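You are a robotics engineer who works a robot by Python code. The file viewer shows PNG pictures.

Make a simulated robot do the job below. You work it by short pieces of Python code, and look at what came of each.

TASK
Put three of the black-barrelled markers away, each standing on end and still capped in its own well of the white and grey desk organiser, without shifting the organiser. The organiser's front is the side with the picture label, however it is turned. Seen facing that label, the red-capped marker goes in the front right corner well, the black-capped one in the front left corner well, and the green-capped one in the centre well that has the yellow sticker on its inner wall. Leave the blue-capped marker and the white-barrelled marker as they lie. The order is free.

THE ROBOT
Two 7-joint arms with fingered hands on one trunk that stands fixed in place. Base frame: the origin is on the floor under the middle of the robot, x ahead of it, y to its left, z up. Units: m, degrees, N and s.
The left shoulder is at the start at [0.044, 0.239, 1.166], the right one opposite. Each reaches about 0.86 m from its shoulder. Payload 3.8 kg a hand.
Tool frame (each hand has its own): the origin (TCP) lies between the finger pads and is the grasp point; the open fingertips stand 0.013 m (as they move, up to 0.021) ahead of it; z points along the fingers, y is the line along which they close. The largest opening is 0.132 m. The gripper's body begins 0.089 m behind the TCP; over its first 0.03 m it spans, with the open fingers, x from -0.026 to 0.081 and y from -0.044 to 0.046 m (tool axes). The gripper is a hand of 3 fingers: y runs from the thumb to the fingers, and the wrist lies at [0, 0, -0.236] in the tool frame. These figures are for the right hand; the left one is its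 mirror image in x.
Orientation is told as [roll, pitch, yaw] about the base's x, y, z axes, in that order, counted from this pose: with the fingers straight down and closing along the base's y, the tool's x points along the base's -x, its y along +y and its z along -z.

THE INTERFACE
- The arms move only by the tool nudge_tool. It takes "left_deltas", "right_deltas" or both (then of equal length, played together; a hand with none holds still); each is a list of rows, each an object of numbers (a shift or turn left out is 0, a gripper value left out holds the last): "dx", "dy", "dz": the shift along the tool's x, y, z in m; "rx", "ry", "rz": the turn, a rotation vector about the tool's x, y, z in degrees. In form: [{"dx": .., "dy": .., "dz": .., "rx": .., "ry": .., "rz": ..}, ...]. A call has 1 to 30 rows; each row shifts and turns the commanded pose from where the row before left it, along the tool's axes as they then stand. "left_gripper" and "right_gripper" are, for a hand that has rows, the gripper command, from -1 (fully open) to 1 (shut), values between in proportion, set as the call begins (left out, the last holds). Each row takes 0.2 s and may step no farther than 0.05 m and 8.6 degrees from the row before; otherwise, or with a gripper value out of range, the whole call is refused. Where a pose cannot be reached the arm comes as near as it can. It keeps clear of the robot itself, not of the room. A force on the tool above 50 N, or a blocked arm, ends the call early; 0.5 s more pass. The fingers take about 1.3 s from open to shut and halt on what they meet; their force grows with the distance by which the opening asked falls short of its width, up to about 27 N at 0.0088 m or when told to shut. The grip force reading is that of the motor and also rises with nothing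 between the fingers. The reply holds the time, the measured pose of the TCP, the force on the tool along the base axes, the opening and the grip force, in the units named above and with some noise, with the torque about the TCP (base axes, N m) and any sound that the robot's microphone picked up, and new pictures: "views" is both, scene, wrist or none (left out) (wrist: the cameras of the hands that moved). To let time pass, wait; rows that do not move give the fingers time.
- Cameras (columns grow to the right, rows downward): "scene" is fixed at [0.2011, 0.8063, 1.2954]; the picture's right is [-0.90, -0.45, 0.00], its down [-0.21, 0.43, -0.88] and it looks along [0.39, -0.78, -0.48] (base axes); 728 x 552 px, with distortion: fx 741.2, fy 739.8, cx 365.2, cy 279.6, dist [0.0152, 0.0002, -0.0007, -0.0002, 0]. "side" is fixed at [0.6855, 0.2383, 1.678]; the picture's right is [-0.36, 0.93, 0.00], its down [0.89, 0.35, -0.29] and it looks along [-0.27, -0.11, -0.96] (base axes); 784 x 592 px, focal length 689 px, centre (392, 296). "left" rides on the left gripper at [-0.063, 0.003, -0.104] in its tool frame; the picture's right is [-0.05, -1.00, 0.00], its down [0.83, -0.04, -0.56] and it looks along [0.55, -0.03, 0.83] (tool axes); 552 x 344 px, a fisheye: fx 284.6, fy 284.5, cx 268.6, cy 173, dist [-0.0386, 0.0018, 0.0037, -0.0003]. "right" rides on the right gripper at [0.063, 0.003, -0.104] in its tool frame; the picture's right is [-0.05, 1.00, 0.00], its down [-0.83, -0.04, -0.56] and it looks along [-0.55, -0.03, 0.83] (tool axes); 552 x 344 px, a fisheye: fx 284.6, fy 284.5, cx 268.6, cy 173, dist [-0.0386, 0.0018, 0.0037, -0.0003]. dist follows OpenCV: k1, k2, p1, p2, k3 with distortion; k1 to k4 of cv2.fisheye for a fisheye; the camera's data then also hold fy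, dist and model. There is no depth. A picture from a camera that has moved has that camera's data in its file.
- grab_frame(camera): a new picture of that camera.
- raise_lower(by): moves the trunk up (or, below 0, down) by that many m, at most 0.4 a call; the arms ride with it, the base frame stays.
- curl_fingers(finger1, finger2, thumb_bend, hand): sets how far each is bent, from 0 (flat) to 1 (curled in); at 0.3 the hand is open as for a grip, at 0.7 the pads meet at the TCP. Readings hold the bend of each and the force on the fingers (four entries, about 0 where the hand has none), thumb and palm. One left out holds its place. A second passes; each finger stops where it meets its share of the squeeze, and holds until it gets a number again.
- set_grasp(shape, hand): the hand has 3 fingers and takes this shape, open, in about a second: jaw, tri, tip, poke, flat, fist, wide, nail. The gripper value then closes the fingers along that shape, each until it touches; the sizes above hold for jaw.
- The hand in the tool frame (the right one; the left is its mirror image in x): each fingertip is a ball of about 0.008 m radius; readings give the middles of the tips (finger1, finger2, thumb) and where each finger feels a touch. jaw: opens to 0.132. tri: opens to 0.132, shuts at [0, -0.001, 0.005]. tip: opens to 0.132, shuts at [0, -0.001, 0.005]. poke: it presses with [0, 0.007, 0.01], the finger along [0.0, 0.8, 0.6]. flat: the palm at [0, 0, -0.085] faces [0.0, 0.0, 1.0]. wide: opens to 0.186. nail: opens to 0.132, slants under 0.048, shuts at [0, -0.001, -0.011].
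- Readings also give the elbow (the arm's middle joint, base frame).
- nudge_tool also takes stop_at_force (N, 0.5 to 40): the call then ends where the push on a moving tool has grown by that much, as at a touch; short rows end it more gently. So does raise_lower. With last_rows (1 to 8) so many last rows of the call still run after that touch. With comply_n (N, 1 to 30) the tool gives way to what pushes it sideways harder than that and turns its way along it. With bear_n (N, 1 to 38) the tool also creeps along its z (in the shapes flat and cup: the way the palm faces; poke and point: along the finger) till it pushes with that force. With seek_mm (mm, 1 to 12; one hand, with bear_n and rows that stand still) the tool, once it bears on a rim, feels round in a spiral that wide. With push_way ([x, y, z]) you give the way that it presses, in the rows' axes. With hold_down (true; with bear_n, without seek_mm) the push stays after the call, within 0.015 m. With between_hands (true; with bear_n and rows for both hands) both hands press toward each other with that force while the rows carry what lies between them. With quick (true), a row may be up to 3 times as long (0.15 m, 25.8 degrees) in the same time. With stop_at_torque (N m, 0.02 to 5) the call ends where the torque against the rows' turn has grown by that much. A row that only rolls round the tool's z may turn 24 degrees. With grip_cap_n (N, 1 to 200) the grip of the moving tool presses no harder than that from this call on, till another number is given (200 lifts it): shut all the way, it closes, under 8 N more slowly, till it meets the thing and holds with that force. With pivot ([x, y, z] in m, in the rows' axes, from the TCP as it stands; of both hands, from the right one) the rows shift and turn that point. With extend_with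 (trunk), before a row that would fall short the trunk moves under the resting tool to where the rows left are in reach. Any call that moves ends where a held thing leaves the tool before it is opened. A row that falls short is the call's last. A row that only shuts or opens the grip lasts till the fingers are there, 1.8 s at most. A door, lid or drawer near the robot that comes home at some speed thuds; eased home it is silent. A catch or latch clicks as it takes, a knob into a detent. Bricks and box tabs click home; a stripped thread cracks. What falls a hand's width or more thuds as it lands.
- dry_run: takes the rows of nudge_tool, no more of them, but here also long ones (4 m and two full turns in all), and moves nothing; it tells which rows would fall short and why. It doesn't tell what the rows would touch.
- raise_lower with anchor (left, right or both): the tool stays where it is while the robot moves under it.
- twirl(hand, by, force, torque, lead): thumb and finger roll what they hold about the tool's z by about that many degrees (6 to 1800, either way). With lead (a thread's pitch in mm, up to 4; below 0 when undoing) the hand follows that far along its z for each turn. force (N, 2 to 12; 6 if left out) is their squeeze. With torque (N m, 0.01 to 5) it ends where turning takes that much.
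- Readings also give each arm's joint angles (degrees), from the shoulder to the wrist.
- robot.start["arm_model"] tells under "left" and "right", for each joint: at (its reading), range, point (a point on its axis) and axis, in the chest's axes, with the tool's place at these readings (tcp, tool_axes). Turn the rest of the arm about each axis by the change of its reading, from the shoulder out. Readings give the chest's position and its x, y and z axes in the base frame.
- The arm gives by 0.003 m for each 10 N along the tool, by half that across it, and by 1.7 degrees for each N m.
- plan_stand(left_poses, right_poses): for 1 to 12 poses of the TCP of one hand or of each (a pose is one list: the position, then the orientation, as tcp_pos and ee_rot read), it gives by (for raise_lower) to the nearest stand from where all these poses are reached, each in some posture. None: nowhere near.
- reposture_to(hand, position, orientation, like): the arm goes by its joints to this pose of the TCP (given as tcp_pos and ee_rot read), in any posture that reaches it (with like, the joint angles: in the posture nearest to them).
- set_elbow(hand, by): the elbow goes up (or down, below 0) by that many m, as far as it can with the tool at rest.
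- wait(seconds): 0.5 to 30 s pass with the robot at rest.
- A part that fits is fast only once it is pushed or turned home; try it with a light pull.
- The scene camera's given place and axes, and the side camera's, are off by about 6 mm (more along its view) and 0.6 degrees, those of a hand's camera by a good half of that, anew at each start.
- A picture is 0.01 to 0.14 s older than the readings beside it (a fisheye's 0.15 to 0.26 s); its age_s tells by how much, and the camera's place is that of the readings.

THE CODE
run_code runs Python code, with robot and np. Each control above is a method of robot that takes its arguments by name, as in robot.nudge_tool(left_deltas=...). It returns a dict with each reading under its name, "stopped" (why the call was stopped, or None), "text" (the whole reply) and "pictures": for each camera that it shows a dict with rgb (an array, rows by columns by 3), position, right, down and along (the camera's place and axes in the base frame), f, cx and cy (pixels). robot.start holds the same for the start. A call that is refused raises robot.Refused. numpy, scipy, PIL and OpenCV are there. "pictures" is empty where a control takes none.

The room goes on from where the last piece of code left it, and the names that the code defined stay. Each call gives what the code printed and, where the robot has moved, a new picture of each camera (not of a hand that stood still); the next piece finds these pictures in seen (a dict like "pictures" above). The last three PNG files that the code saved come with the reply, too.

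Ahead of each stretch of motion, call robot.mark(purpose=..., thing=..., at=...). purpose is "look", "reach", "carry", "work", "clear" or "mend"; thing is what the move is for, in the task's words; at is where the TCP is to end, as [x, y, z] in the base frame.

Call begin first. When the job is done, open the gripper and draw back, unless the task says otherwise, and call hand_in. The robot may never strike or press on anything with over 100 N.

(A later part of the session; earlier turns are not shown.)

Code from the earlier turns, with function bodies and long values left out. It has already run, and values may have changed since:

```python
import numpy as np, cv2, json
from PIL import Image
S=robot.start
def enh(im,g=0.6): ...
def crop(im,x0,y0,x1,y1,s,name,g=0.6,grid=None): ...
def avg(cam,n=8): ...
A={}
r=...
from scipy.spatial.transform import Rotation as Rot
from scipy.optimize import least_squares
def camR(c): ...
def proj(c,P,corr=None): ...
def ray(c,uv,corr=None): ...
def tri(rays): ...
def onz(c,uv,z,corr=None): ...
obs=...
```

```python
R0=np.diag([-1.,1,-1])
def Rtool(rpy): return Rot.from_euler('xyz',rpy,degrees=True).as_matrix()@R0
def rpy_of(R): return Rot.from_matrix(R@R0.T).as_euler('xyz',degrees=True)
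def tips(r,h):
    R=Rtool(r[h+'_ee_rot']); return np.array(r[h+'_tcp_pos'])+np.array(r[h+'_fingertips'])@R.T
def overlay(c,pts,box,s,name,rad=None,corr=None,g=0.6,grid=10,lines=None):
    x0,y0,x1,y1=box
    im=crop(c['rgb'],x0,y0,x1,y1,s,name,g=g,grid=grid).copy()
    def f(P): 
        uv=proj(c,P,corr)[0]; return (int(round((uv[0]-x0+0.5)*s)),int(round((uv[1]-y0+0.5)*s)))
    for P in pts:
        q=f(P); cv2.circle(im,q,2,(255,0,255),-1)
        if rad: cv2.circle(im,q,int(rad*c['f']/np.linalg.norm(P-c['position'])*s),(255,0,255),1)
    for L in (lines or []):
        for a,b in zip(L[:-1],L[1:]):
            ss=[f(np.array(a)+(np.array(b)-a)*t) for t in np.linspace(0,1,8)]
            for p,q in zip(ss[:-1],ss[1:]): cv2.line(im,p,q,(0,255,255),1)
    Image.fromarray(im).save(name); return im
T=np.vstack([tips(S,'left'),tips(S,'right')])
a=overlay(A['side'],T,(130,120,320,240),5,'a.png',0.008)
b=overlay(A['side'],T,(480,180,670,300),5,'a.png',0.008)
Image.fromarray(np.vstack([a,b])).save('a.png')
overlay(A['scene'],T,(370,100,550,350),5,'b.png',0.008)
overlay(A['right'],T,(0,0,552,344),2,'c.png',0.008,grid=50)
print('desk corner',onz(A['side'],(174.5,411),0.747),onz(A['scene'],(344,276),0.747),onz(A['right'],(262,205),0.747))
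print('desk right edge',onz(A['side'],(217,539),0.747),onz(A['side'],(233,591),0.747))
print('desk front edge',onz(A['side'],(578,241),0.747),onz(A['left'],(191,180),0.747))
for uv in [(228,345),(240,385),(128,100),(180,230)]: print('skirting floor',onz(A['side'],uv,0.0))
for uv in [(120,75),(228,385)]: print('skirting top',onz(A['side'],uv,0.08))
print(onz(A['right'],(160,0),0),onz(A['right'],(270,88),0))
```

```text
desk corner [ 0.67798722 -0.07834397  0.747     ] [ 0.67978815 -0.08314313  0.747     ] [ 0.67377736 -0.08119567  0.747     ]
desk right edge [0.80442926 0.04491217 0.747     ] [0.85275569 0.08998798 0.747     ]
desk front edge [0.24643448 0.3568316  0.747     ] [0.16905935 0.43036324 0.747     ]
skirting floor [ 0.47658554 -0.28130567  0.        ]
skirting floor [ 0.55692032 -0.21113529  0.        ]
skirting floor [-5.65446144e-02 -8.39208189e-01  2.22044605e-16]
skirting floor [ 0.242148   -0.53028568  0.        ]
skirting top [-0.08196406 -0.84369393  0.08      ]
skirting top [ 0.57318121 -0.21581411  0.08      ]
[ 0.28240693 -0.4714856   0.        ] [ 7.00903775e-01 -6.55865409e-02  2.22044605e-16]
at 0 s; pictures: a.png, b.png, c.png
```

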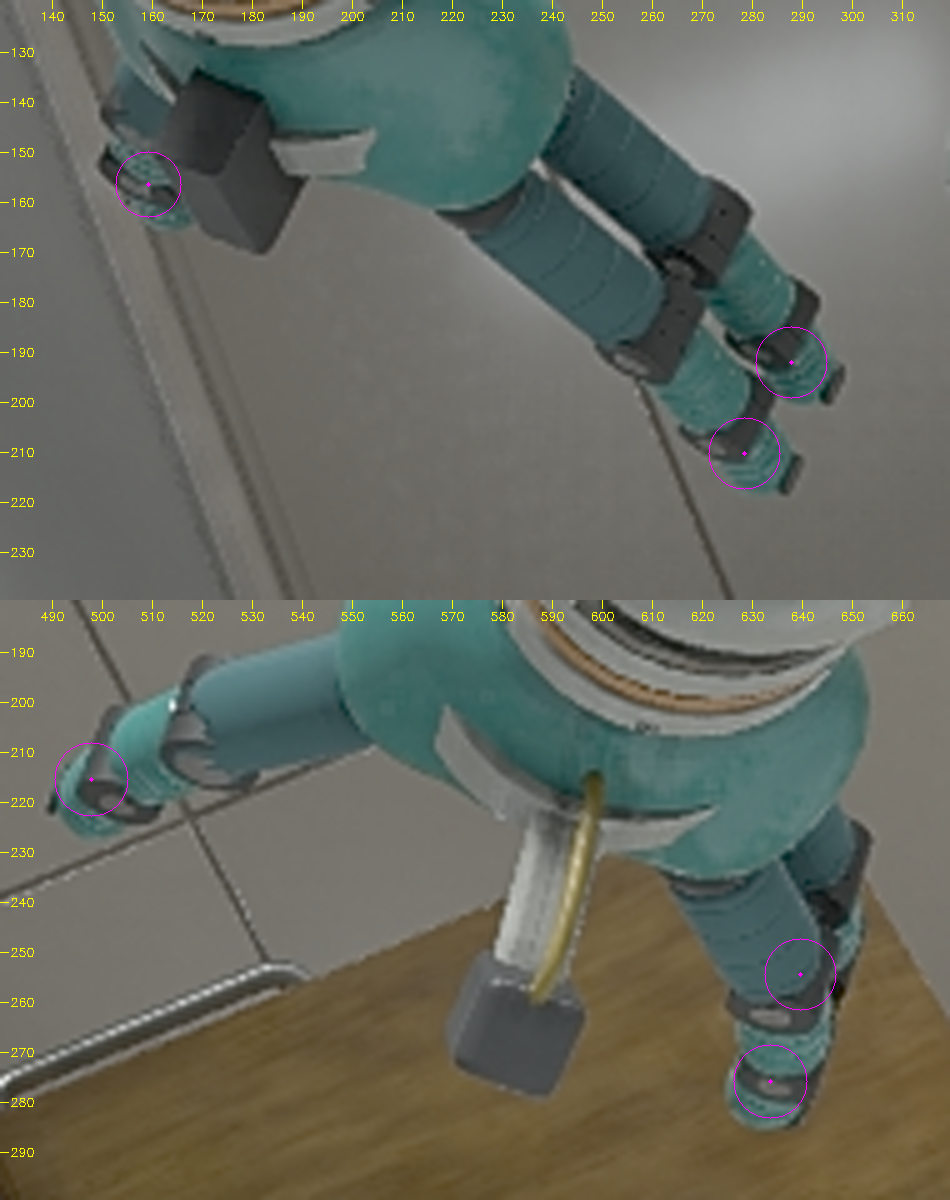

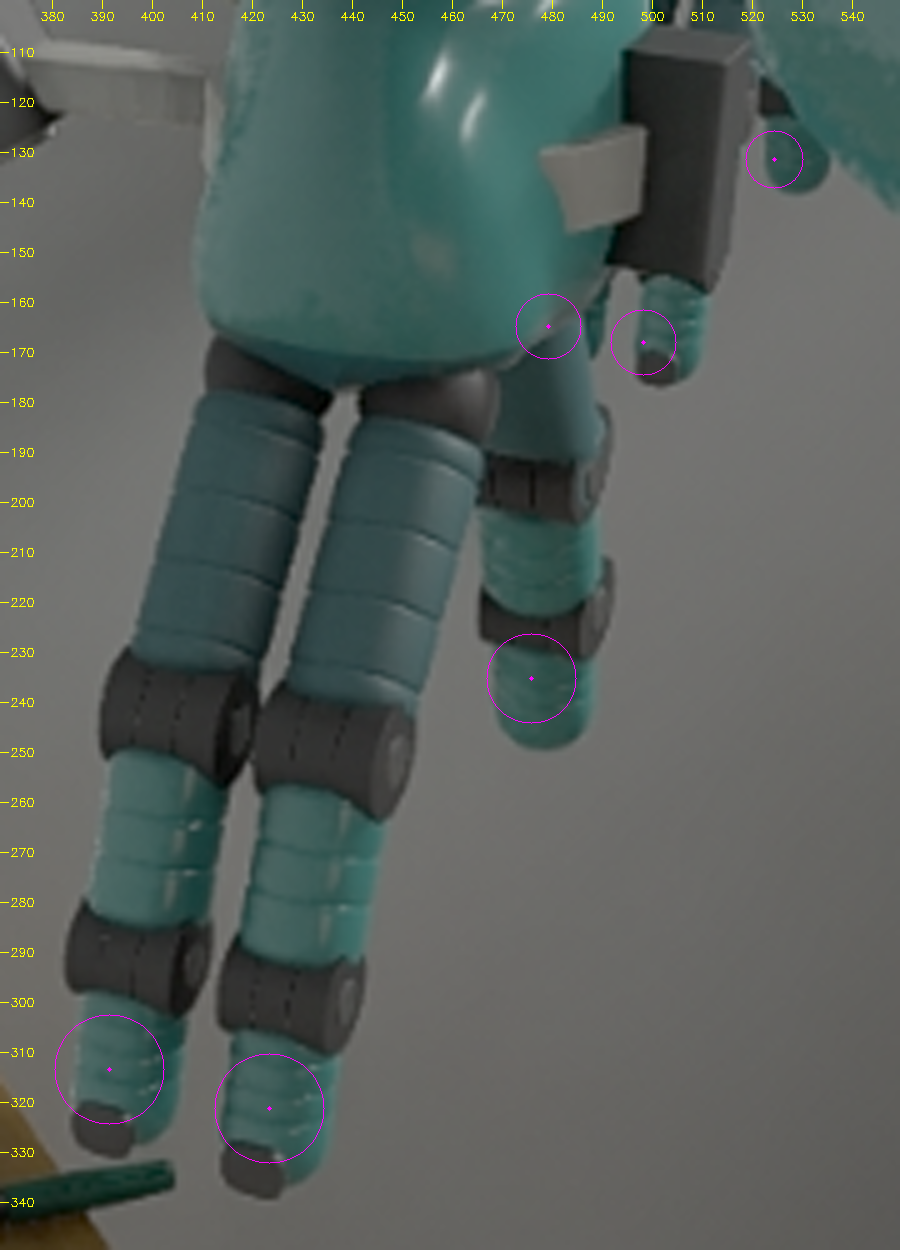

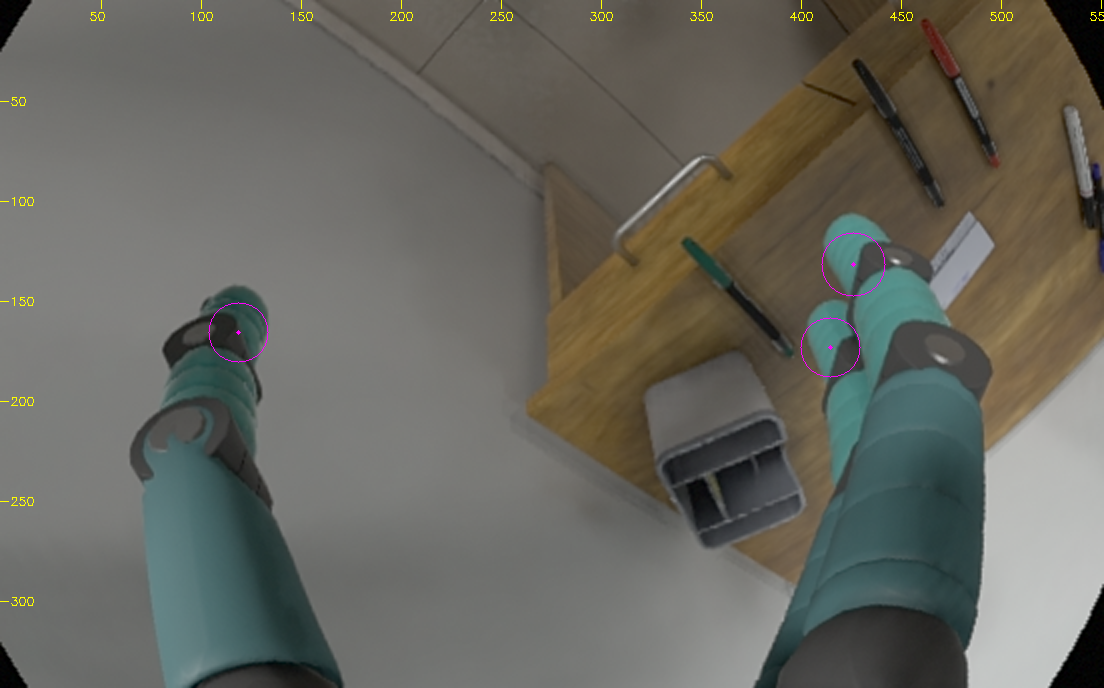

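```python
names=list(obs); cams=['side','scene','right','left']
X0=np.array([tri([ray(A[c],uv) for c,uv in obs[k].items()]) for k in names])
sig={'side':(0.004,0.35),'scene':(0.004,0.35),'right':(0.002,0.2),'left':(0.002,0.2)}
def res(x):
    C=x[:24].reshape(4,6); P=x[24:].reshape(-1,3); out=[]
    for i,c in enumerate(cams):
        out+=list(C[i,:3]/sig[c][0])+list(np.degrees(C[i,3:])/sig[c][1])
        idx=[j for j,k in enumerate(names) if c in obs[k]]
        out+=list(((proj(A[c],P[idx],C[i])-np.array([obs[names[j]][c] for j in idx]))/0.5).ravel())
    g=lambda k:P[names.index(k)]
    zs=[g(k)[2] for k in ['gtail','ktail','rtail','btail']]; out+=list((np.array(zs)-np.mean(zs))/0.001)
    zs=[g(k)[2] for k in ['knot','knot2','p1','p3']]; out+=list((np.array(zs)-np.mean(zs))/0.001)
    return np.array(out)
sol=least_squares(res,np.r_[np.zeros(24),X0.ravel()],loss='soft_l1',x_scale=1e-3)
CORR={c:sol.x[:24].reshape(4,6)[i] for i,c in enumerate(cams)}
PT={k:sol.x[24:].reshape(-1,3)[i] for i,k in enumerate(names)}
for c in cams: print(c,(CORR[c][:3]*1000).round(1),np.degrees(CORR[c][3:]).round(2))
for k in names: print(k,PT[k].round(4),{c:(proj(A[c],PT[k],CORR[c])[0]-uv).round(1).tolist() for c,uv in obs[k].items()})
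Oc=np.mean([PT[k] for k in ['oRb','oRf','oLb','oLf']],0)
ef=(PT['oRf']+PT['oLf']-PT['oRb']-PT['oLb']); ef[2]=0; ef/=np.linalg.norm(ef)
ew=np.array([ef[1],-ef[0],0]) # toward organiser's left (far side)
print(Oc,np.degrees(np.arctan2(ef[1],ef[0])),ew)
def toO(P): d=P-Oc; return np.array([d@ew,d@ef,P[2]])
def frO(w,f,z): p=Oc+w*ew+f*ef; p[2]=z; return p
for k in names[-6:]: print(k,toO(PT[k]).round(4))
zr=Oc[2]
for n,uv in dict(Rin=(265,411.8),Rout=(265,409),Lin=(265,522.5),Lout=(265,526),Bout=(226.5,470),Fout=(305.5,425),FinL=(305,505),FinR=(302,425)).items(): print(n,toO(onz(A['side'],uv,zr,CORR['side'])).round(4))
for n,uv in dict(RdivBot=(269,430),LdivBot=(271.5,510),CdivBot=(293,468),TallBot=(264.5,468),Rside=(285,420.5),Rback=(244.5,432),Cright=(275,444),Lright=(285,497)).items(): print(n,toO(onz(A['side'],uv,0.751,CORR['side'])).round(4))
for z in [0.78,0.79,0.80]:
    print(z,[toO(onz(A['side'],uv,z,CORR['side'])).round(4) for uv in [(261.5,428),(263.5,510),(286.5,468)]],toO(onz(A['scene'],(272,298),z,CORR['scene'])).round(4),toO(onz(A['scene'],(272,309.5),z,CORR['scene'])).round(4))
a=overlay(A['left'],T,(0,0,552,344),2,'a.png',0.008,grid=50,corr=CORR['left'])
```

```text
side [-0.  -0.5 -9.1] [-0.1  -0.07  0.16]
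scene [ 0.8 -1.   3.7] [0.15 0.1  0.21]
right [0.2 0.9 0.8] [0.12 0.02 0.02]
left [-0.6  0.8  1.8] [ 0.08  0.14 -0.23]
gcap [0.5254 0.0384 0.7536] {'side': [-0.7, -0.1], 'scene': [0.1, 0.3], 'right': [0.5, 0.2]}
gtail [0.6281 0.1388 0.752 ] {'side': [0.1, -0.1], 'scene': [-0.2, -0.1], 'right': [-0.1, -0.1]}
kcap [0.3893 0.1563 0.7536] {'side': [-0.1, 0.0], 'scene': [-0.1, -0.1], 'right': [-0.1, 0.1], 'left': [-0.2, 0.4]}
ktail [0.4912 0.2568 0.7522] {'side': [0.3, 0.3], 'scene': [-0.0, -0.2], 'right': [-0.3, -0.6]}
rcap [0.3482 0.2151 0.7537] {'side': [-0.2, 0.1], 'scene': [-0.1, -0.0], 'right': [-0.0, 0.1], 'left': [-0.2, 0.3]}
rtail [0.4504 0.3161 0.7518] {'side': [0.1, -0.3], 'scene': [-0.5, -0.1], 'right': [-0.2, -0.4]}
knot [0.3834 0.299  0.7477] {'side': [0.3, 0.2], 'scene': [0.5, 0.0], 'right': [0.3, 0.0], 'left': [0.3, -0.6]}
knot2 [0.3371 0.4577 0.748 ] {'side': [0.2, -0.1], 'left': [0.1, -0.2]}
p1 [0.495  0.2982 0.7482] {'side': [-0.1, 0.1], 'scene': [0.2, 0.1], 'right': [0.1, 0.1]}
p2 [0.5244 0.3431 0.7485] {'side': [-0.0, 0.1], 'scene': [0.1, 0.1], 'right': [0.1, 0.2]}
p3 [0.6481 0.1975 0.748 ] {'side': [-0.0, -0.1], 'scene': [-0.1, 0.0]}
p4 [0.6774 0.2427 0.75  ] {'side': [0.0, 0.1], 'scene': [0.1, -0.0]}
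wtail [0.3806 0.4095 0.7524] {'side': [0.0, -0.2], 'right': [-0.4, 0.4], 'left': [-0.1, 0.1]}
btail [0.4251 0.4792 0.7519] {'side': [-0.1, 0.1], 'right': [0.4, -0.2], 'left': [-0.0, -0.0]}
oRb [0.6865 0.0278 0.8298] {'side': [0.0, -0.0], 'scene': [0.1, 0.2], 'right': [-0.0, 0.3]}
oRf [0.6477 0.1086 0.831 ] {'side': [-0.2, 0.0], 'scene': [-0.1, -0.1], 'right': [0.2, -0.3]}
oLb [0.7484 0.0569 0.8292] {'side': [-0.0, 0.1], 'scene': [0.1, -0.1], 'right': [0.1, -0.2]}
oLf [0.708  0.1383 0.8301] {'side': [-0.1, -0.0], 'scene': [0.1, 0.2], 'right': [0.1, 0.3]}
oRm [0.6755 0.0513 0.8292] {'side': [0.3, 0.1], 'scene': [-0.0, -0.2], 'right': [-0.3, -0.0]}
oLm [0.7362 0.0809 0.8292] {'side': [0.1, -0.1], 'scene': [-0.2, 0.0], 'right': [-0.1, 0.1]}
[0.69765751 0.08290379 0.83002665] 116.0372569355738 [0.8985088 0.4389555 0.       ]
oRb [-0.0342 -0.0446  0.8298]
oRf [-0.0336  0.0451  0.831 ]
oLb [ 0.0342 -0.0457  0.8292]
oLf [0.0336 0.0452 0.8301]
oRm [-0.0338 -0.0187  0.8292]
oLm [ 0.0338 -0.0187  0.8292]
Rin [-0.0653 -0.001   0.83  ]
Rout [-0.0688 -0.0009  0.83  ]
Lin [ 0.0649 -0.0046  0.83  ]
Lout [ 0.0689 -0.0047  0.83  ]
Bout [ 0.0009 -0.0492  0.83  ]
Fout [-0.0451  0.0482  0.83  ]
FinL [0.049  0.0434 0.83  ]
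FinR [-0.0454  0.0439  0.83  ]
RdivBot [-0.0521 -0.0097  0.751 ]
LdivBot [ 0.0507 -0.0096  0.751 ]
CdivBot [1.00e-04 2.03e-02 7.51e-01]
TallBot [-0.003  -0.0171  0.751 ]
Rside [-0.063   0.0121  0.751 ]
Rback [-0.0521 -0.0425  0.751 ]
Cright [-0.033  -0.0023  0.751 ]
Lright [0.036  0.0085 0.751 ]
0.78 [array([-0.052 , -0.0146,  0.78  ]), array([ 0.0502, -0.0148,  0.78  ]), array([0.0012, 0.0159, 0.78  ])] [ 0.006  -0.0123  0.78  ] [0.0024 0.0181 0.78  ]
0.79 [array([-0.0508, -0.0128,  0.79  ]), array([ 0.0503, -0.013 ,  0.79  ]), array([0.0019, 0.0173, 0.79  ])] [0.0034 0.0047 0.79  ] [-2.00e-04  3.46e-02  7.90e-01]
0.8 [array([-0.0495, -0.0111,  0.8   ]), array([ 0.0504, -0.0113,  0.8   ]), array([0.0025, 0.0188, 0.8   ])] [0.0008 0.0218 0.8   ] [-0.0027  0.051   0.8   ]
at 0 s; pictures: a.png
```

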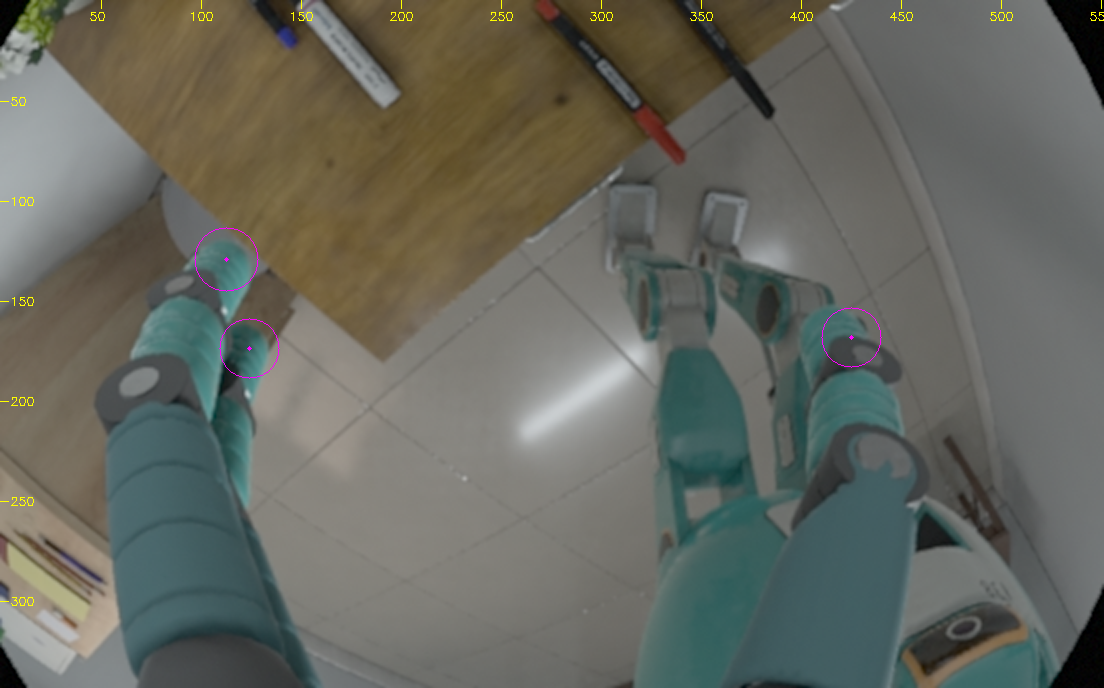

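```python
def tile(c,centers,half,s,g=0.55):
    out=[]
    for (u,v) in centers:
        u=int(u);v=int(v)
        out.append(crop(c['rgb'],u-half,v-half,u+half,v+half,s,'t.png',g=g,grid=10))
    return np.hstack(out)
a=tile(A['left'],[(110,135),(120,175),(418,170)],28,8)
b=tile(A['right'],[(426,125),(416,166),(118,160)],28,8)
Image.fromarray(np.vstack([a,b])).save('a.png')
a=tile(A['scene'],[(394,318),(426,326),(478,239),(503,170),(528,133)],16,9)
b=tile(A['side'],[(280,210),(290,193),(498,219),(632,277),(162,158)],16,9)
Image.fromarray(np.vstack([a,b])).save('b.png')
import os; os.remove('t.png')
for c in cams: print(c,proj(A[c],T).round(1).tolist())
```

```text
side [[633.4, 275.7], [639.5, 254.2], [497.7, 215.2], [287.8, 191.9], [278.2, 210.1], [159.1, 156.3]]
scene [[391.4, 313.3], [423.3, 321.0], [475.7, 235.1], [498.1, 168.0], [479.0, 164.8], [524.3, 131.3]]
right [[648.5, 125.8], [654.2, 106.8], [626.9, 101.8], [425.9, 131.7], [414.4, 172.8], [118.5, 165.7]]
left [[113.0, 131.0], [123.8, 175.0], [421.9, 170.5], [589.4, 129.4], [597.0, 107.8], [622.9, 138.6]]
at 0 s; pictures: a.png, b.png
```

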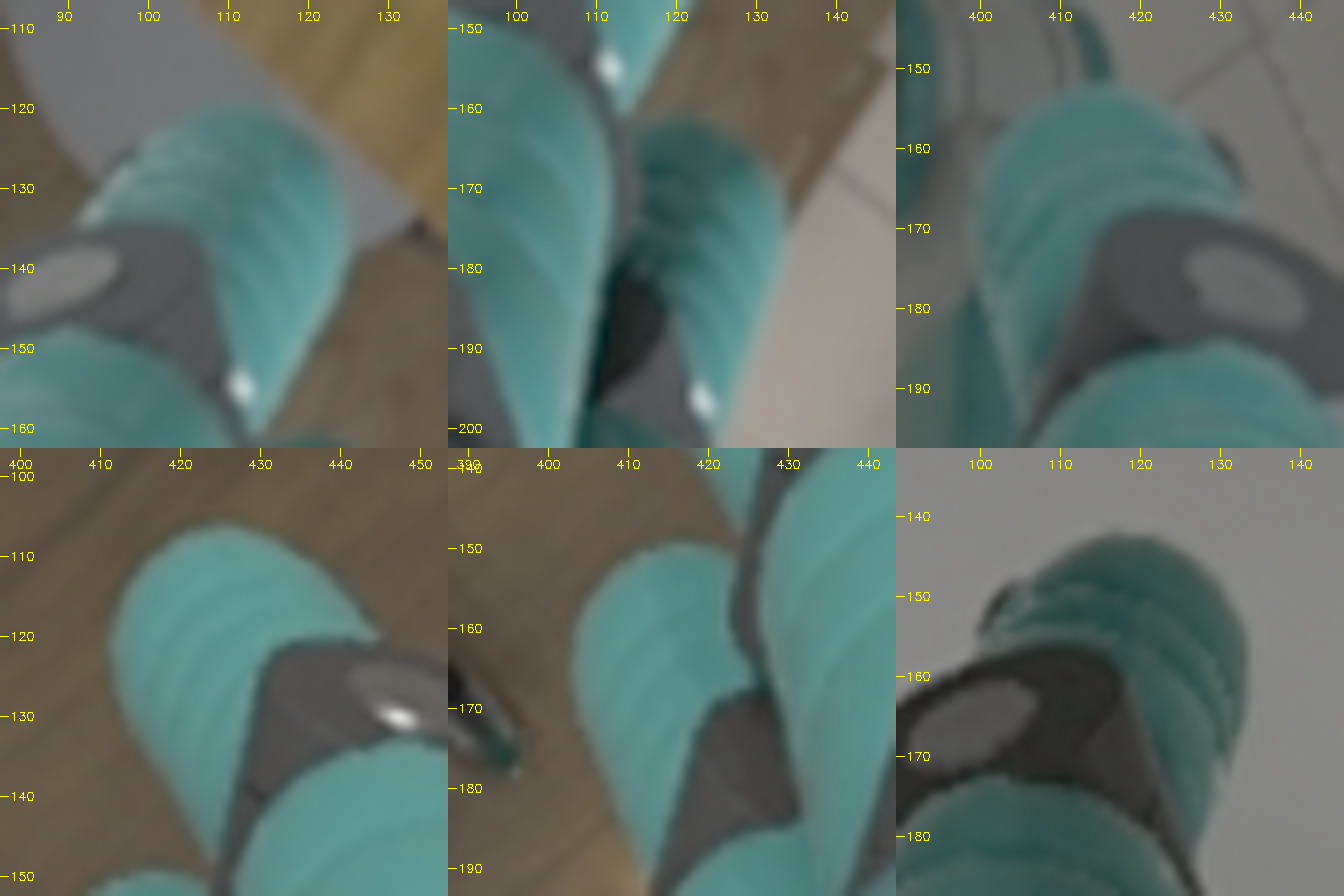

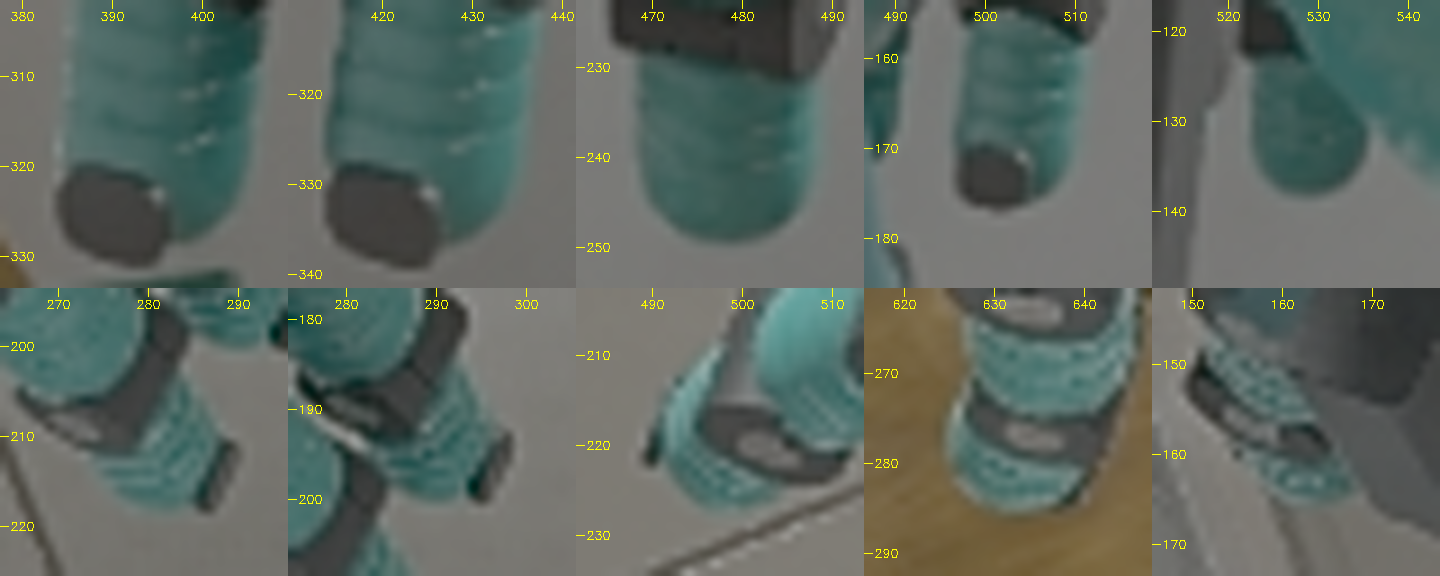

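```python
tipobs={'left':{0:(110.5,134.5),1:(120,175),2:(414.7,168)},
'right':{3:(426,121.3),4:(417,163.5),5:(118,158)},
'scene':{0:(394.5,318.3),1:(424.8,326.8),2:(478,240),3:(503.2,170),5:(529,132)},
'side':{4:(281.3,211.8),3:(290.3,193.5),2:(498.5,220),0:(631.7,278.7),5:(162.5,158.5)}}
sig={'side':(0.005,0.4),'scene':(0.005,0.4),'right':(0.003,0.25),'left':(0.003,0.25)}
def res2(x):
    out=list(res(x)); C=x[:24].reshape(4,6)
    for i,c in enumerate(cams):
        for j,uv in tipobs[c].items():
            out+=list((proj(A[c],T[j],C[i])[0]-uv)/(1.5 if c in('left','right') else 0.8))
    return np.array(out)
sol=least_squares(res2,sol.x,loss='soft_l1',x_scale=1e-3)
CORR={c:sol.x[:24].reshape(4,6)[i] for i,c in enumerate(cams)}
PT={k:sol.x[24:].reshape(-1,3)[i] for i,k in enumerate(names)}
for c in cams: print(c,(CORR[c][:3]*1000).round(1),np.degrees(CORR[c][3:]).round(2),[(proj(A[c],T[j],CORR[c])[0]-uv).round(1).tolist() for j,uv in tipobs[c].items()])
for k in names: print(k,PT[k].round(4),{c:(proj(A[c],PT[k],CORR[c])[0]-uv).round(1).tolist() for c,uv in obs[k].items()})
Oc=np.mean([PT[k] for k in ['oRb','oRf','oLb','oLf']],0)
ef=(PT['oRf']+PT['oLf']-PT['oRb']-PT['oLb']); ef[2]=0; ef/=np.linalg.norm(ef); ew=np.array([ef[1],-ef[0],0])
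print(Oc,ef)
AM=S['arm_model']
def fk(h,q,chest=None):
    m=AM[h]; R=np.eye(3); t=np.zeros(3); pts=[]
    for i in range(7):
        p=np.array(m['point'][i]); a=np.array(m['axis'][i]); a=a/np.linalg.norm(a)
        pts.append(R@p+t)
        Ri=Rot.from_rotvec(a*np.radians(q[i]-m['at'][i])).as_matrix()
        t=R@(p-Ri@p)+t; R=R@Ri
    cp,ca=chest or (np.array(S['chest position']),np.array(S['chest axes']))
    Cm=ca.T
    return cp+Cm@(R@np.array(m['tcp'])+t), Cm@R@np.array(m['tool_axes']).T, [cp+Cm@p for p in pts]
p,R,pts=fk('left',AM['left']['at']); print(p,R.round(3),np.round(pts,3))
```

```text
side [-0.4 -1.7 -7.8] [0.   0.06 0.26] [[-0.3, 0.2], [0.2, 0.6], [-0.4, -1.8], [0.4, -0.1], [0.9, -0.3]]
scene [ 0.6 -4.4  9.6] [0.12 0.17 0.33] [[-1.5, 0.4], [0.6, 0.1], [1.1, -1.3], [-1.2, -0.2], [-0.3, 0.5]]
right [-0.3  4.1  1.1] [ 0.16 -0.04  0.05] [[0.8, 0.8], [-1.4, 0.5], [-0.2, -1.5]]
left [ 3.2 -0.  -1.3] [ 0.12  0.21 -0.19] [[-0.7, -2.7], [0.8, -0.0], [1.8, 1.6]]
gcap [0.5276 0.0375 0.7576] {'side': [-0.7, -0.2], 'scene': [0.2, 0.4], 'right': [0.5, 0.3]}
gtail [0.6295 0.1375 0.7559] {'side': [0.1, -0.1], 'scene': [-0.2, -0.1], 'right': [-0.1, -0.1]}
kcap [0.3921 0.1543 0.7578] {'side': [-0.1, -0.0], 'scene': [-0.1, -0.1], 'right': [-0.1, 0.1], 'left': [-0.3, 0.2]}
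ktail [0.4931 0.2545 0.7562] {'side': [0.3, 0.3], 'scene': [-0.0, -0.2], 'right': [-0.3, -0.6]}
rcap [0.3512 0.2127 0.7578] {'side': [-0.2, 0.0], 'scene': [-0.1, -0.0], 'right': [-0.0, 0.1], 'left': [-0.2, 0.2]}
rtail [0.4525 0.3134 0.7559] {'side': [0.1, -0.3], 'scene': [-0.6, -0.1], 'right': [-0.1, -0.4]}
knot [0.386  0.2961 0.7518] {'side': [0.2, 0.1], 'scene': [0.5, -0.0], 'right': [0.2, 0.0], 'left': [0.2, -0.6]}
knot2 [0.3398 0.4538 0.7521] {'side': [0.2, -0.1], 'left': [0.2, -0.1]}
p1 [0.4969 0.2957 0.7523] {'side': [-0.1, 0.1], 'scene': [0.1, 0.1], 'right': [0.1, 0.1]}
p2 [0.526  0.3403 0.7525] {'side': [-0.0, 0.1], 'scene': [0.1, 0.0], 'right': [0.1, 0.1]}
p3 [0.6492 0.1958 0.752 ] {'side': [-0.0, -0.2], 'scene': [-0.2, 0.0]}
p4 [0.6783 0.2408 0.7538] {'side': [-0.0, -0.0], 'scene': [-0.0, 0.0]}
wtail [0.3831 0.4059 0.7566] {'side': [-0.0, -0.2], 'right': [-0.4, 0.4], 'left': [-0.2, 0.1]}
btail [0.4273 0.4753 0.756 ] {'side': [-0.2, 0.2], 'right': [0.3, -0.2], 'left': [-0.0, 0.1]}
oRb [0.6878 0.0272 0.8332] {'side': [0.0, 0.0], 'scene': [0.2, 0.2], 'right': [-0.0, 0.4]}
oRf [0.6489 0.1075 0.8344] {'side': [-0.3, 0.1], 'scene': [0.0, -0.1], 'right': [0.3, -0.3]}
oLb [0.7493 0.0562 0.8325] {'side': [-0.0, 0.2], 'scene': [0.2, -0.1], 'right': [0.1, -0.2]}
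oLf [0.7089 0.1371 0.8335] {'side': [-0.1, 0.0], 'scene': [0.1, 0.2], 'right': [0.1, 0.2]}
oRm [0.6768 0.0505 0.8326] {'side': [0.3, 0.1], 'scene': [0.1, -0.1], 'right': [-0.3, 0.0]}
oLm [0.7371 0.0801 0.8325] {'side': [0.1, -0.1], 'scene': [-0.1, -0.0], 'right': [-0.1, 0.0]}
[0.69873655 0.08200299 0.83340887] [-0.4408607   0.89757554  0.        ]
[0.37691225 0.31195374 1.01952909] [[-1.    -0.001 -0.   ]
 [-0.001  1.     0.   ]
 [ 0.     0.    -1.   ]] [[0.022 0.173 1.159]
 [0.043 0.239 1.167]
 [0.076 0.329 1.176]
 [0.179 0.53  1.204]
 [0.258 0.473 1.225]
 [0.377 0.312 1.256]
 [0.377 0.312 1.201]]
at 0 s; pictures: none, as the robot has not moved
```

```python
def hv(h): return np.array([np.cos(np.radians(h)),np.sin(np.radians(h)),0])
ez=np.array([0,0,1.])
def frame(x,z):
    x=np.array(x,float); x/=np.linalg.norm(x); z=np.array(z,float); z=z-x*(z@x); z/=np.linalg.norm(z)
    return np.stack([x,np.cross(z,x),z],1)
def ik(h,p,R,q0,w=0.002,chest=None):
    lo,hi=np.array(AM[h]['range']).T
    q0=np.clip(q0,lo+0.01,hi-0.01)
    def f(q):
        pp,RR,_=fk(h,q,chest); return np.r_[(pp-p)*10,Rot.from_matrix(RR@R.T).as_rotvec()*2,w*np.radians(q-q0)]
    s=least_squares(f,q0,bounds=(lo,hi),max_nfev=60); return s.x,np.linalg.norm(s.fun[:6])
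MK={}
for k in 'krg':
    a,b=PT[k+'cap'],PT[k+'tail']; u=b-a; L=np.linalg.norm(u); u[2]=0; u/=np.linalg.norm(u)
    MK[k]=dict(cap=a,u=u,L=L); print(k,L,np.degrees(np.arctan2(u[1],u[0])))
rng=np.random.default_rng(0)
def family(h,p,R,n=14):
    lo,hi=np.array(AM[h]['range']).T; out=[]
    for i in range(n):
        q,e=ik(h,p,R,rng.uniform(lo,hi)*0.7+0.3*np.array(AM[h]['at']))
        if e<0.01: out.append(q)
    out.sort(key=lambda q:(np.sign(q[5]),q[2]))
    for q in out: print('   ',q.round(0),'elbow',fk(h,q)[2][3].round(2))
for k in 'kg':
    p=MK[k]['cap']+0.03*MK[k]['u']; p[2]=0.756
    print('pick',k); family('left',p,frame(MK[k]['u'],-ez))
for hd in [-45,-20,10]:
    print('place',hd); family('left',frO(0.05,0.025,0.875),frame(-ez,hv(hd)),8)
```

```text
k 0.14227171880745076 44.74013400035692
r 0.14286890712454334 44.80602729694351
g 0.14277846518748516 44.440152374096975
pick k
    [ 117.   40. -141.  107.   97.  -27.   31.] elbow [0.35 0.3  1.26]
    [ 75.  56. -82. 108.  72. -71.  26.] elbow [0.3  0.43 1.1 ]
    [  40.   34.  -32.  107.   44. -107.    4.] elbow [0.21 0.38 0.92]
    [  93.   55. -106.  108. -100.   55. -150.] elbow [0.32 0.4  1.17]
    [  93.   55. -106.  108. -101.   55. -150.] elbow [0.32 0.4  1.17]
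    [  92.   55. -104.  108. -101.   56. -150.] elbow [0.32 0.4  1.16]
    [  77.   56.  -85.  108. -107.   69. -154.] elbow [0.3  0.43 1.11]
    [  52.   47.  -51.  107. -121.   93. -164.] elbow [0.25 0.42 0.99]
pick g
    [ 75.  23. -60.  61.  64. -85.   4.] elbow [0.34 0.27 1.03]
    [ 69.  18. -44.  61.  49. -92.  -1.] elbow [0.32 0.25 1.  ]
    [  62.    7.  -22.   60.   25. -101.  -12.] elbow [0.29 0.21 0.96]
    [  61.    3.  -14.   60.   16. -102.  -17.] elbow [0.28 0.19 0.96]
    [ 114.   13. -147.   61.  -24.   41.  167.] elbow [0.36 0.16 1.2 ]
    [  90.   27.  -91.   61.  -90.   68. -172.] elbow [0.36 0.26 1.11]
    [  90.   27.  -91.   61.  -90.   68. -172.] elbow [0.36 0.26 1.11]
    [  89.   27.  -90.   61.  -91.   68. -172.] elbow [0.36 0.26 1.1 ]
    [  62.    8.  -24.   60. -153.  100.  169.] elbow [0.3  0.21 0.97]
    [  61.    2.  -13.   60. -164.  103.  163.] elbow [0.28 0.19 0.96]
    [114. -21. 147.  61.  72.  56. 122.] elbow [0.3  0.03 1.15]
place -45
    [  65.   36.  -65.   41. -155.  -36.  -46.] elbow [0.3  0.35 1.01]
    [  63.   35.  -59.   41. -164.  -36.  -42.] elbow [0.3  0.35 1.  ]
    [ 54.  21.  -8.  41. 126. -42. -15.] elbow [0.28 0.3  0.95]
    [ 54.  16.   4.  41. 111. -46. -11.] elbow [0.27 0.28 0.95]
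    [ 71.  37. -84.  41.  48.  40. 125.] elbow [0.32 0.35 1.03]
    [ 66.  36. -67.  41.  27.  37. 133.] elbow [0.3  0.35 1.01]
    [ 60.  32. -44.  41.  -5.  35. 147.] elbow [0.29 0.34 0.98]
place -20
    [  51.   30.  -42.   66.  -80.  -16. -142.] elbow [0.25 0.35 0.95]
    [  44.   18.  -17.   65. -149.   -1.  -96.] elbow [0.23 0.3  0.91]
    [  44.   17.  -17.   65. -164.   -1.  -81.] elbow [0.23 0.3  0.9 ]
    [  44.   17.  -17.   65. -164.   -1.  -81.] elbow [0.23 0.3  0.9 ]
    [ 42.   6.   1.  65.  84. -12.  13.] elbow [0.21 0.25 0.89]
    [ 58.  37. -61.  66. 109.  27.  46.] elbow [0.28 0.36 0.98]
    [ 44.  19. -20.  65.  73.   2.  44.] elbow [0.23 0.3  0.91]
    [  43.   15.  -13.   65.  -77.    2. -172.] elbow [0.22 0.29 0.9 ]
place 10
    [  49.  -19.   25.   61. -128.  -13. -168.] elbow [0.2  0.11 0.92]
    [  51.  -23.   34.   61. -153.  -10. -150.] elbow [0.21 0.1  0.93]
    [  51.  -23.   35.   61. -153.  -10. -150.] elbow [0.21 0.1  0.93]
    [ 100.   12. -145.   61. -164.   72.   66.] elbow [0.36 0.18 1.12]
    [ 57.  18. -49.  61. 127.  54.  12.] elbow [0.28 0.27 0.94]
    [ 51.  11. -32.  61. 115.  45.   5.] elbow [0.25 0.25 0.92]
at 0 s; pictures: none, as the robot has not moved
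```

```python
from scipy.spatial.transform import Slerp
def rows_from(p0,R0_,poses):
    rows=[]; p,R=np.array(p0),R0_
    for (p1,R1) in poses:
        d=R.T@(p1-p); rv=np.degrees(Rot.from_matrix(R.T@R1).as_rotvec())
        rows.append(dict(dx=float(d[0]),dy=float(d[1]),dz=float(d[2]),rx=float(rv[0]),ry=float(rv[1]),rz=float(rv[2])))
        p,R=p1,R1
    return rows
def line(p0,Ra,p1,Rb,n):
    sl=Slerp([0,1],Rot.from_matrix([Ra,Rb])); return [(p0+(p1-p0)*t,sl(t).as_matrix()) for t in np.linspace(0,1,n+1)[1:]]
q0=np.array(S['left_joint angles'])
pS,RS=np.array(S['left_tcp_pos']),Rtool(S['left_ee_rot'])
pk=MK['k']['cap']+0.03*MK['k']['u']; pk[2]=0.83; Rk=frame(MK['k']['u'],-ez)
q1,e=ik('left',pk,Rk,np.array([75,56,-82,108,72,-71,26.])); print(q1.round(),e)
for t in np.linspace(0,1,11):
    p,R,pts=fk('left',q0+(q1-q0)*t); print(p.round(3),R[:,2].round(2),pts[5].round(2))
print('right',np.round(fk('right',S['right_joint angles'])[2],2))
pg=MK['g']['cap']+0.03*MK['g']['u']; pg[2]=0.756; Rg=frame(MK['g']['u'],-ez)
pL=frO(0.05,0.025,0.96); RL=frame(-ez,hv(-20))
pk0=pk.copy(); pk0[2]=0.756
print(robot.dry_run(left_deltas=rows_from(pS,RS,[(pk,Rk),(pk0,Rk),(pk+[0,0,0.05],Rk),(pL,RL),(pL-[0,0,0.085],RL),(pL,RL),(pg+[0,0,0.1],Rg),(pg,Rg)]))['text'])
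```

```text
[ 81.  61. -78. 114.  79. -77.  26.] 3.951997193318376e-07
[0.377 0.312 1.02 ] [ 0.  0. -1.] [0.38 0.31 1.26]
[0.363 0.207 1.022] [-0.1  -0.4  -0.91] [0.39 0.3  1.24]
[0.358 0.119 1.059] [-0.16 -0.72 -0.67] [0.4  0.29 1.22]
[0.378 0.06  1.112] [-0.11 -0.92 -0.37] [0.4  0.28 1.2 ]
[0.426 0.03  1.152] [ 0.07 -0.99 -0.12] [0.41 0.26 1.18]
[0.49  0.026 1.157] [ 0.32 -0.95 -0.01] [0.41 0.25 1.16]
[0.549 0.04  1.119] [ 0.56 -0.83 -0.09] [0.42 0.24 1.14]
[0.578 0.065 1.042] [ 0.67 -0.66 -0.34] [0.42 0.22 1.12]
[0.563 0.097 0.951] [ 0.61 -0.46 -0.64] [0.42 0.21 1.1 ]
[0.503 0.134 0.872] [ 0.37 -0.24 -0.9 ] [0.42 0.19 1.08]
[0.413 0.175 0.83 ] [-0. -0. -1.] [0.41 0.18 1.07]
right [[ 0.02 -0.17  1.16]
 [ 0.05 -0.24  1.18]
 [ 0.13 -0.28  1.18]
 [ 0.35 -0.34  1.19]
 [ 0.4  -0.26  1.21]
 [ 0.43 -0.06  1.24]
 [ 0.43 -0.06  1.18]]
every row is in reach
left fingertips at the last pose, as now bent (base frame): [[0.593, -0.003, 0.75], [0.61, 0.014, 0.75], [0.497, 0.112, 0.751]]
at 0 s; pictures: scene, side
```

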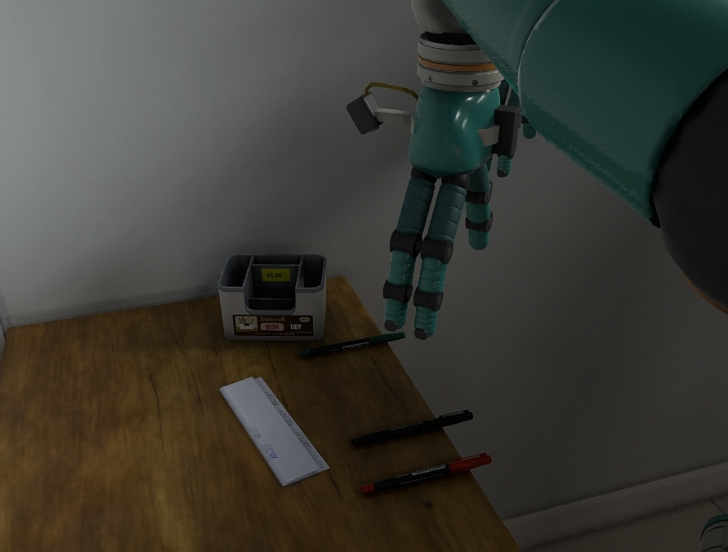

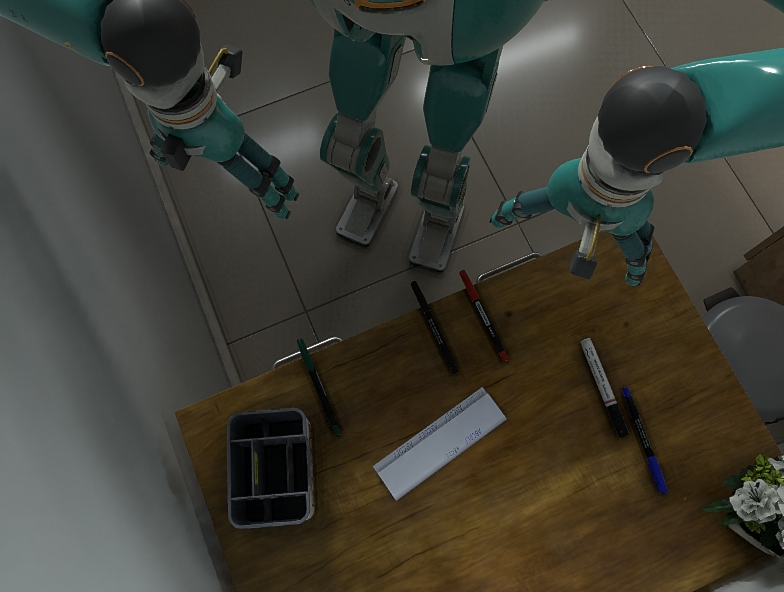

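```python
from scipy.interpolate import CubicSpline
LAST=S
def cur(r=None):
    r=r or LAST; return np.array(r['left_tcp_pos']),Rtool(r['left_ee_rot'])
def resample(fn,step=0.035,ang=7.5,nmin=2,ease=True):
    ts=np.linspace(0,1,401); PP=[fn(t) for t in ts]
    d=[max(np.linalg.norm(b[0]-a[0])/step,np.degrees(Rot.from_matrix(a[1].T@b[1]).magnitude())/ang) for a,b in zip(PP[:-1],PP[1:])]
    s=np.r_[0,np.cumsum(d)]; tot=s[-1]
    n=max(nmin,int(np.ceil(tot+(1.6 if ease else 0))))
    w=np.ones(n)
    if ease and n>=5: w[0]=w[-1]=0.45; w[1]=w[-2]=0.8
    elif ease and n>=3: w[0]=w[-1]=0.6
    c=np.cumsum(w)/w.sum()*tot
    return [fn(float(np.interp(x,s,ts))) for x in c]
def bez(P,t):
    P=[np.array(p,float) for p in P]
    while len(P)>1: P=[a+(b-a)*t for a,b in zip(P[:-1],P[1:])]
    return P[0]
def sm(t,a,b): x=np.clip((t-a)/(b-a),0,1); return x*x*(3-2*x)
def curve(P,Ra,Rb,a=0,b=1):
    sl=Slerp([0,1],Rot.from_matrix([Ra,Rb])); return lambda t:(bez(P,t),sl(sm(t,a,b)).as_matrix())
def show(r):
    print({k:r[k] for k in ['time_s','stopped','left_tcp_pos','left_ee_rot','left_force','left_wrist_torque','left_gripper_width','left_gripper_force','left_finger forces','left_fingertips','left_joint angles','left_elbow','right_elbow','chest position'] if k in r})
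def go(poses,start=None,**kw):
    global LAST,CMD
    p,R=start or cur()
    r=robot.nudge_tool(left_deltas=rows_from(p,R,poses),**kw); LAST=r; CMD=poses[-1]; show(r); return r
def Rplace(hd,lean,tilt):
    up=ez*np.cos(np.radians(tilt))+lean/np.linalg.norm(lean)*np.sin(np.radians(tilt)); return frame(-up,hv(hd))
def pickpose(k,z,off=0.03):
    p=MK[k]['cap']+off*MK[k]['u']; p[2]=z; return p,frame(MK[k]['u'],-ez)
B={'k':(0.047,0.024),'g':(-0.016,-0.001),'r':(-0.050,0.026)}
LEAN={'k':0.58*ew+0.81*ef,'g':-0.72*ew-0.69*ef,'r':0.6*ew+0.8*ef}
for hd in [-35,-20,-5]:
  for extra in [0,-6,-12]:
    way=[pickpose('k',0.8),pickpose('k',0.75),pickpose('k',0.8),(frO(*B['k'],0.97),Rplace(hd,ew,0)),(frO(*B['k'],0.87)+0.014*LEAN['k'],Rplace(hd,LEAN['k'],7)),(frO(*B['k'],0.9)-0.06*hv(hd),Rplace(hd,ew,0)),pickpose('g',0.8)]
    p,R=pickpose('g',0.75); way.append((p,Rot.from_euler('z',extra,degrees=True).as_matrix()@R))
    print(hd,extra,robot.dry_run(left_deltas=rows_from(pS,RS,way))['text'].split('left fingertips')[0])
```

```text
-35 0 left hand would fall short: row 5, 6 (row 5: joint 7 at its end (1 is at the shoulder); short by 0.034 m and 2.0 degrees; another posture of the arm reaches the last pose; with extend_with the robot looks for a place from which the rows are in reach)

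-35 -6 left hand would fall short: row 5, 6, 8 (row 5: joint 7 at its end (1 is at the shoulder); short by 0.034 m and 2.0 degrees; another posture of the arm reaches the last pose; with extend_with the robot looks for a place from which the rows are in reach)

-35 -12 left hand would fall short: row 5, 6, 8 (row 5: joint 7 at its end (1 is at the shoulder); short by 0.034 m and 2.0 degrees; another posture of the arm reaches the last pose; with extend_with the robot looks for a place from which the rows are in reach)

-20 0 every row is in reach

-20 -6 left hand would fall short: row 8 (row 8: joint 7 at its end (1 is at the shoulder); short by 0.035 m and 4.0 degrees; another posture of the arm reaches the last pose; with extend_with the robot looks for a place from which the rows are in reach)

-20 -12 left hand would fall short: row 8 (row 8: joint 7 at its end (1 is at the shoulder); short by 0.041 m and 10.0 degrees; another posture of the arm reaches the last pose; with extend_with the robot looks for a place from which the rows are in reach)

-5 0 left hand would fall short: row 4, 6 (row 4: the arm would meet the robot's body; short by 0.01 m and 4.0 degrees; another posture of the arm reaches the last pose; with extend_with the robot looks for a place from which the rows are in reach)

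-5 -6 left hand would fall short: row 4, 6, 8 (row 4: the arm would meet the robot's body; short by 0.01 m and 4.0 degrees; another posture of the arm reaches the last pose; with extend_with the robot looks for a place from which the rows are in reach)

-5 -12 left hand would fall short: row 4, 6, 8 (row 4: the arm would meet the robot's body; short by 0.01 m and 4.0 degrees; another posture of the arm reaches the last pose; with extend_with the robot looks for a place from which the rows are in reach)
at 0 s; pictures: scene, side
```

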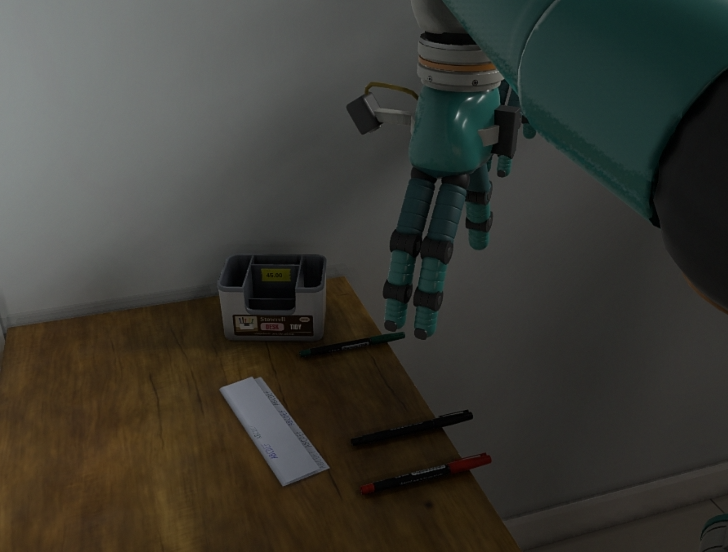

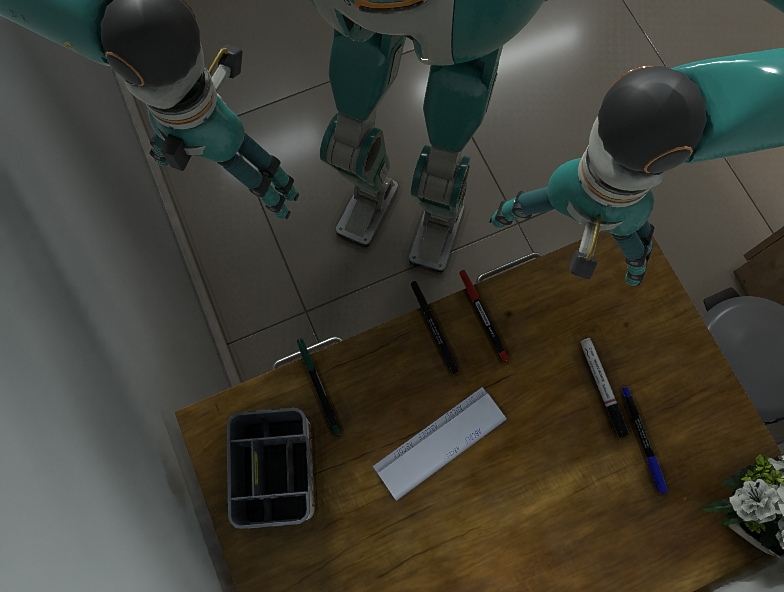

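```python
def carry_fn(p0,Ra,p1,Rb):
    return curve([p0,p0+[0,0,0.13],np.array([p1[0]-0.03,p1[1]+0.02,p1[2]+0.03]),p1],Ra,Rb,0.06,0.97)
def back_fn(p0,Ra,p1,Rb):
    return curve([p0,p0-0.11*Ra[:,2]+[0,0,0.02],p1+[0,0.03,0.09],p1],Ra,Rb,0.15,1.0)
def dry(way,start=None):
    p,R=start or cur()
    t=robot.dry_run(left_deltas=rows_from(p,R,way))['text'].split('left fingertips')[0].strip()
    return t.split('; another')[0].replace('left hand would fall short: ','').replace('(1 is at the shoulder)','')
nxt={'k':'g','g':'r','r':'k'}
for k in 'kgr':
  for hd in [-55,-48,-42,-36,-30,-25,-20,-15,-10]:
    way=[pickpose(k,0.81),pickpose(k,0.753)]
    top=(frO(*B[k],0.97),Rplace(hd,ew,0)); dn=(frO(*B[k],0.87)+0.014*LEAN[k],Rplace(hd,LEAN[k],7))
    f=carry_fn(*way[-1],*top); way+=[f(t) for t in np.linspace(0,1,11)[1:]]+[dn]
    f=back_fn(*dn,*pickpose(nxt[k],0.80)); way+=[f(t) for t in np.linspace(0,1,11)[1:]]+[pickpose(nxt[k],0.753)]
    print(k,hd,dry(way))
```

```text
k -55 row 12, 13, 14, 15, 16, 17, 18, 19, 20, 21, 22, 23, 24 (row 12: joint 7 at its end ; short by 0.004 m and 0.0 degrees
k -48 row 13, 14, 15, 16, 17, 18 (row 13: joint 7 at its end ; short by 0.075 m and 6.0 degrees
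k -42 row 13, 14, 15, 16 (row 13: joint 7 at its end ; short by 0.056 m and 4.0 degrees
k -36 row 13, 14 (row 13: joint 7 at its end ; short by 0.039 m and 2.0 degrees
k -30 row 21, 22, 23, 24 (row 21: joint 3, 5 at its end ; short by 0.021 m and 18.0 degrees
k -25 row 21, 22, 23, 24 (row 21: joint 3, 5 at its end ; short by 0.018 m and 17.0 degrees
k -20 every row is in reach
k -15 every row is in reach
k -10 every row is in reach
g -55 row 13, 14 (row 13: joint 7 at its end ; short by 0.045 m and 3.0 degrees
g -48 row 13 (row 13: joint 7 at its end ; short by 0.021 m and 1.0 degrees
g -42 every row is in reach
g -36 row 20, 21, 22, 23, 24 (row 20: joint 3, 5 at its end ; short by 0.026 m and 14.0 degrees
g -30 every row is in reach
g -25 every row is in reach
g -20 every row is in reach
g -15 every row is in reach
g -10 row 11, 12, 13, 14, 15 (row 11: the arm would meet the robot's body; short by 0.013 m and 9.0 degrees
r -55 row 13, 14, 15 (row 13: joint 7 at its end ; short by 0.028 m and 2.0 degrees
r -48 row 13 (row 13: joint 7 at its end ; short by 0.01 m and 1.0 degrees
r -42 every row is in reach
r -36 row 20, 21, 22, 23, 24 (row 20: joint 3, 5 at its end ; short by 0.008 m and 8.0 degrees
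r -30 row 20, 21, 22, 23, 24 (row 20: joint 3, 5 at its end ; short by 0.007 m and 7.0 degrees
r -25 every row is in reach
r -20 every row is in reach
r -15 row 12 (row 12: the arm would meet the robot's body; short by 0.014 m and 2.0 degrees
r -10 row 11, 12, 13, 14, 15 (row 11: the arm would meet the robot's body; short by 0.024 m and 9.0 degrees
at 0 s; pictures: scene, side
```

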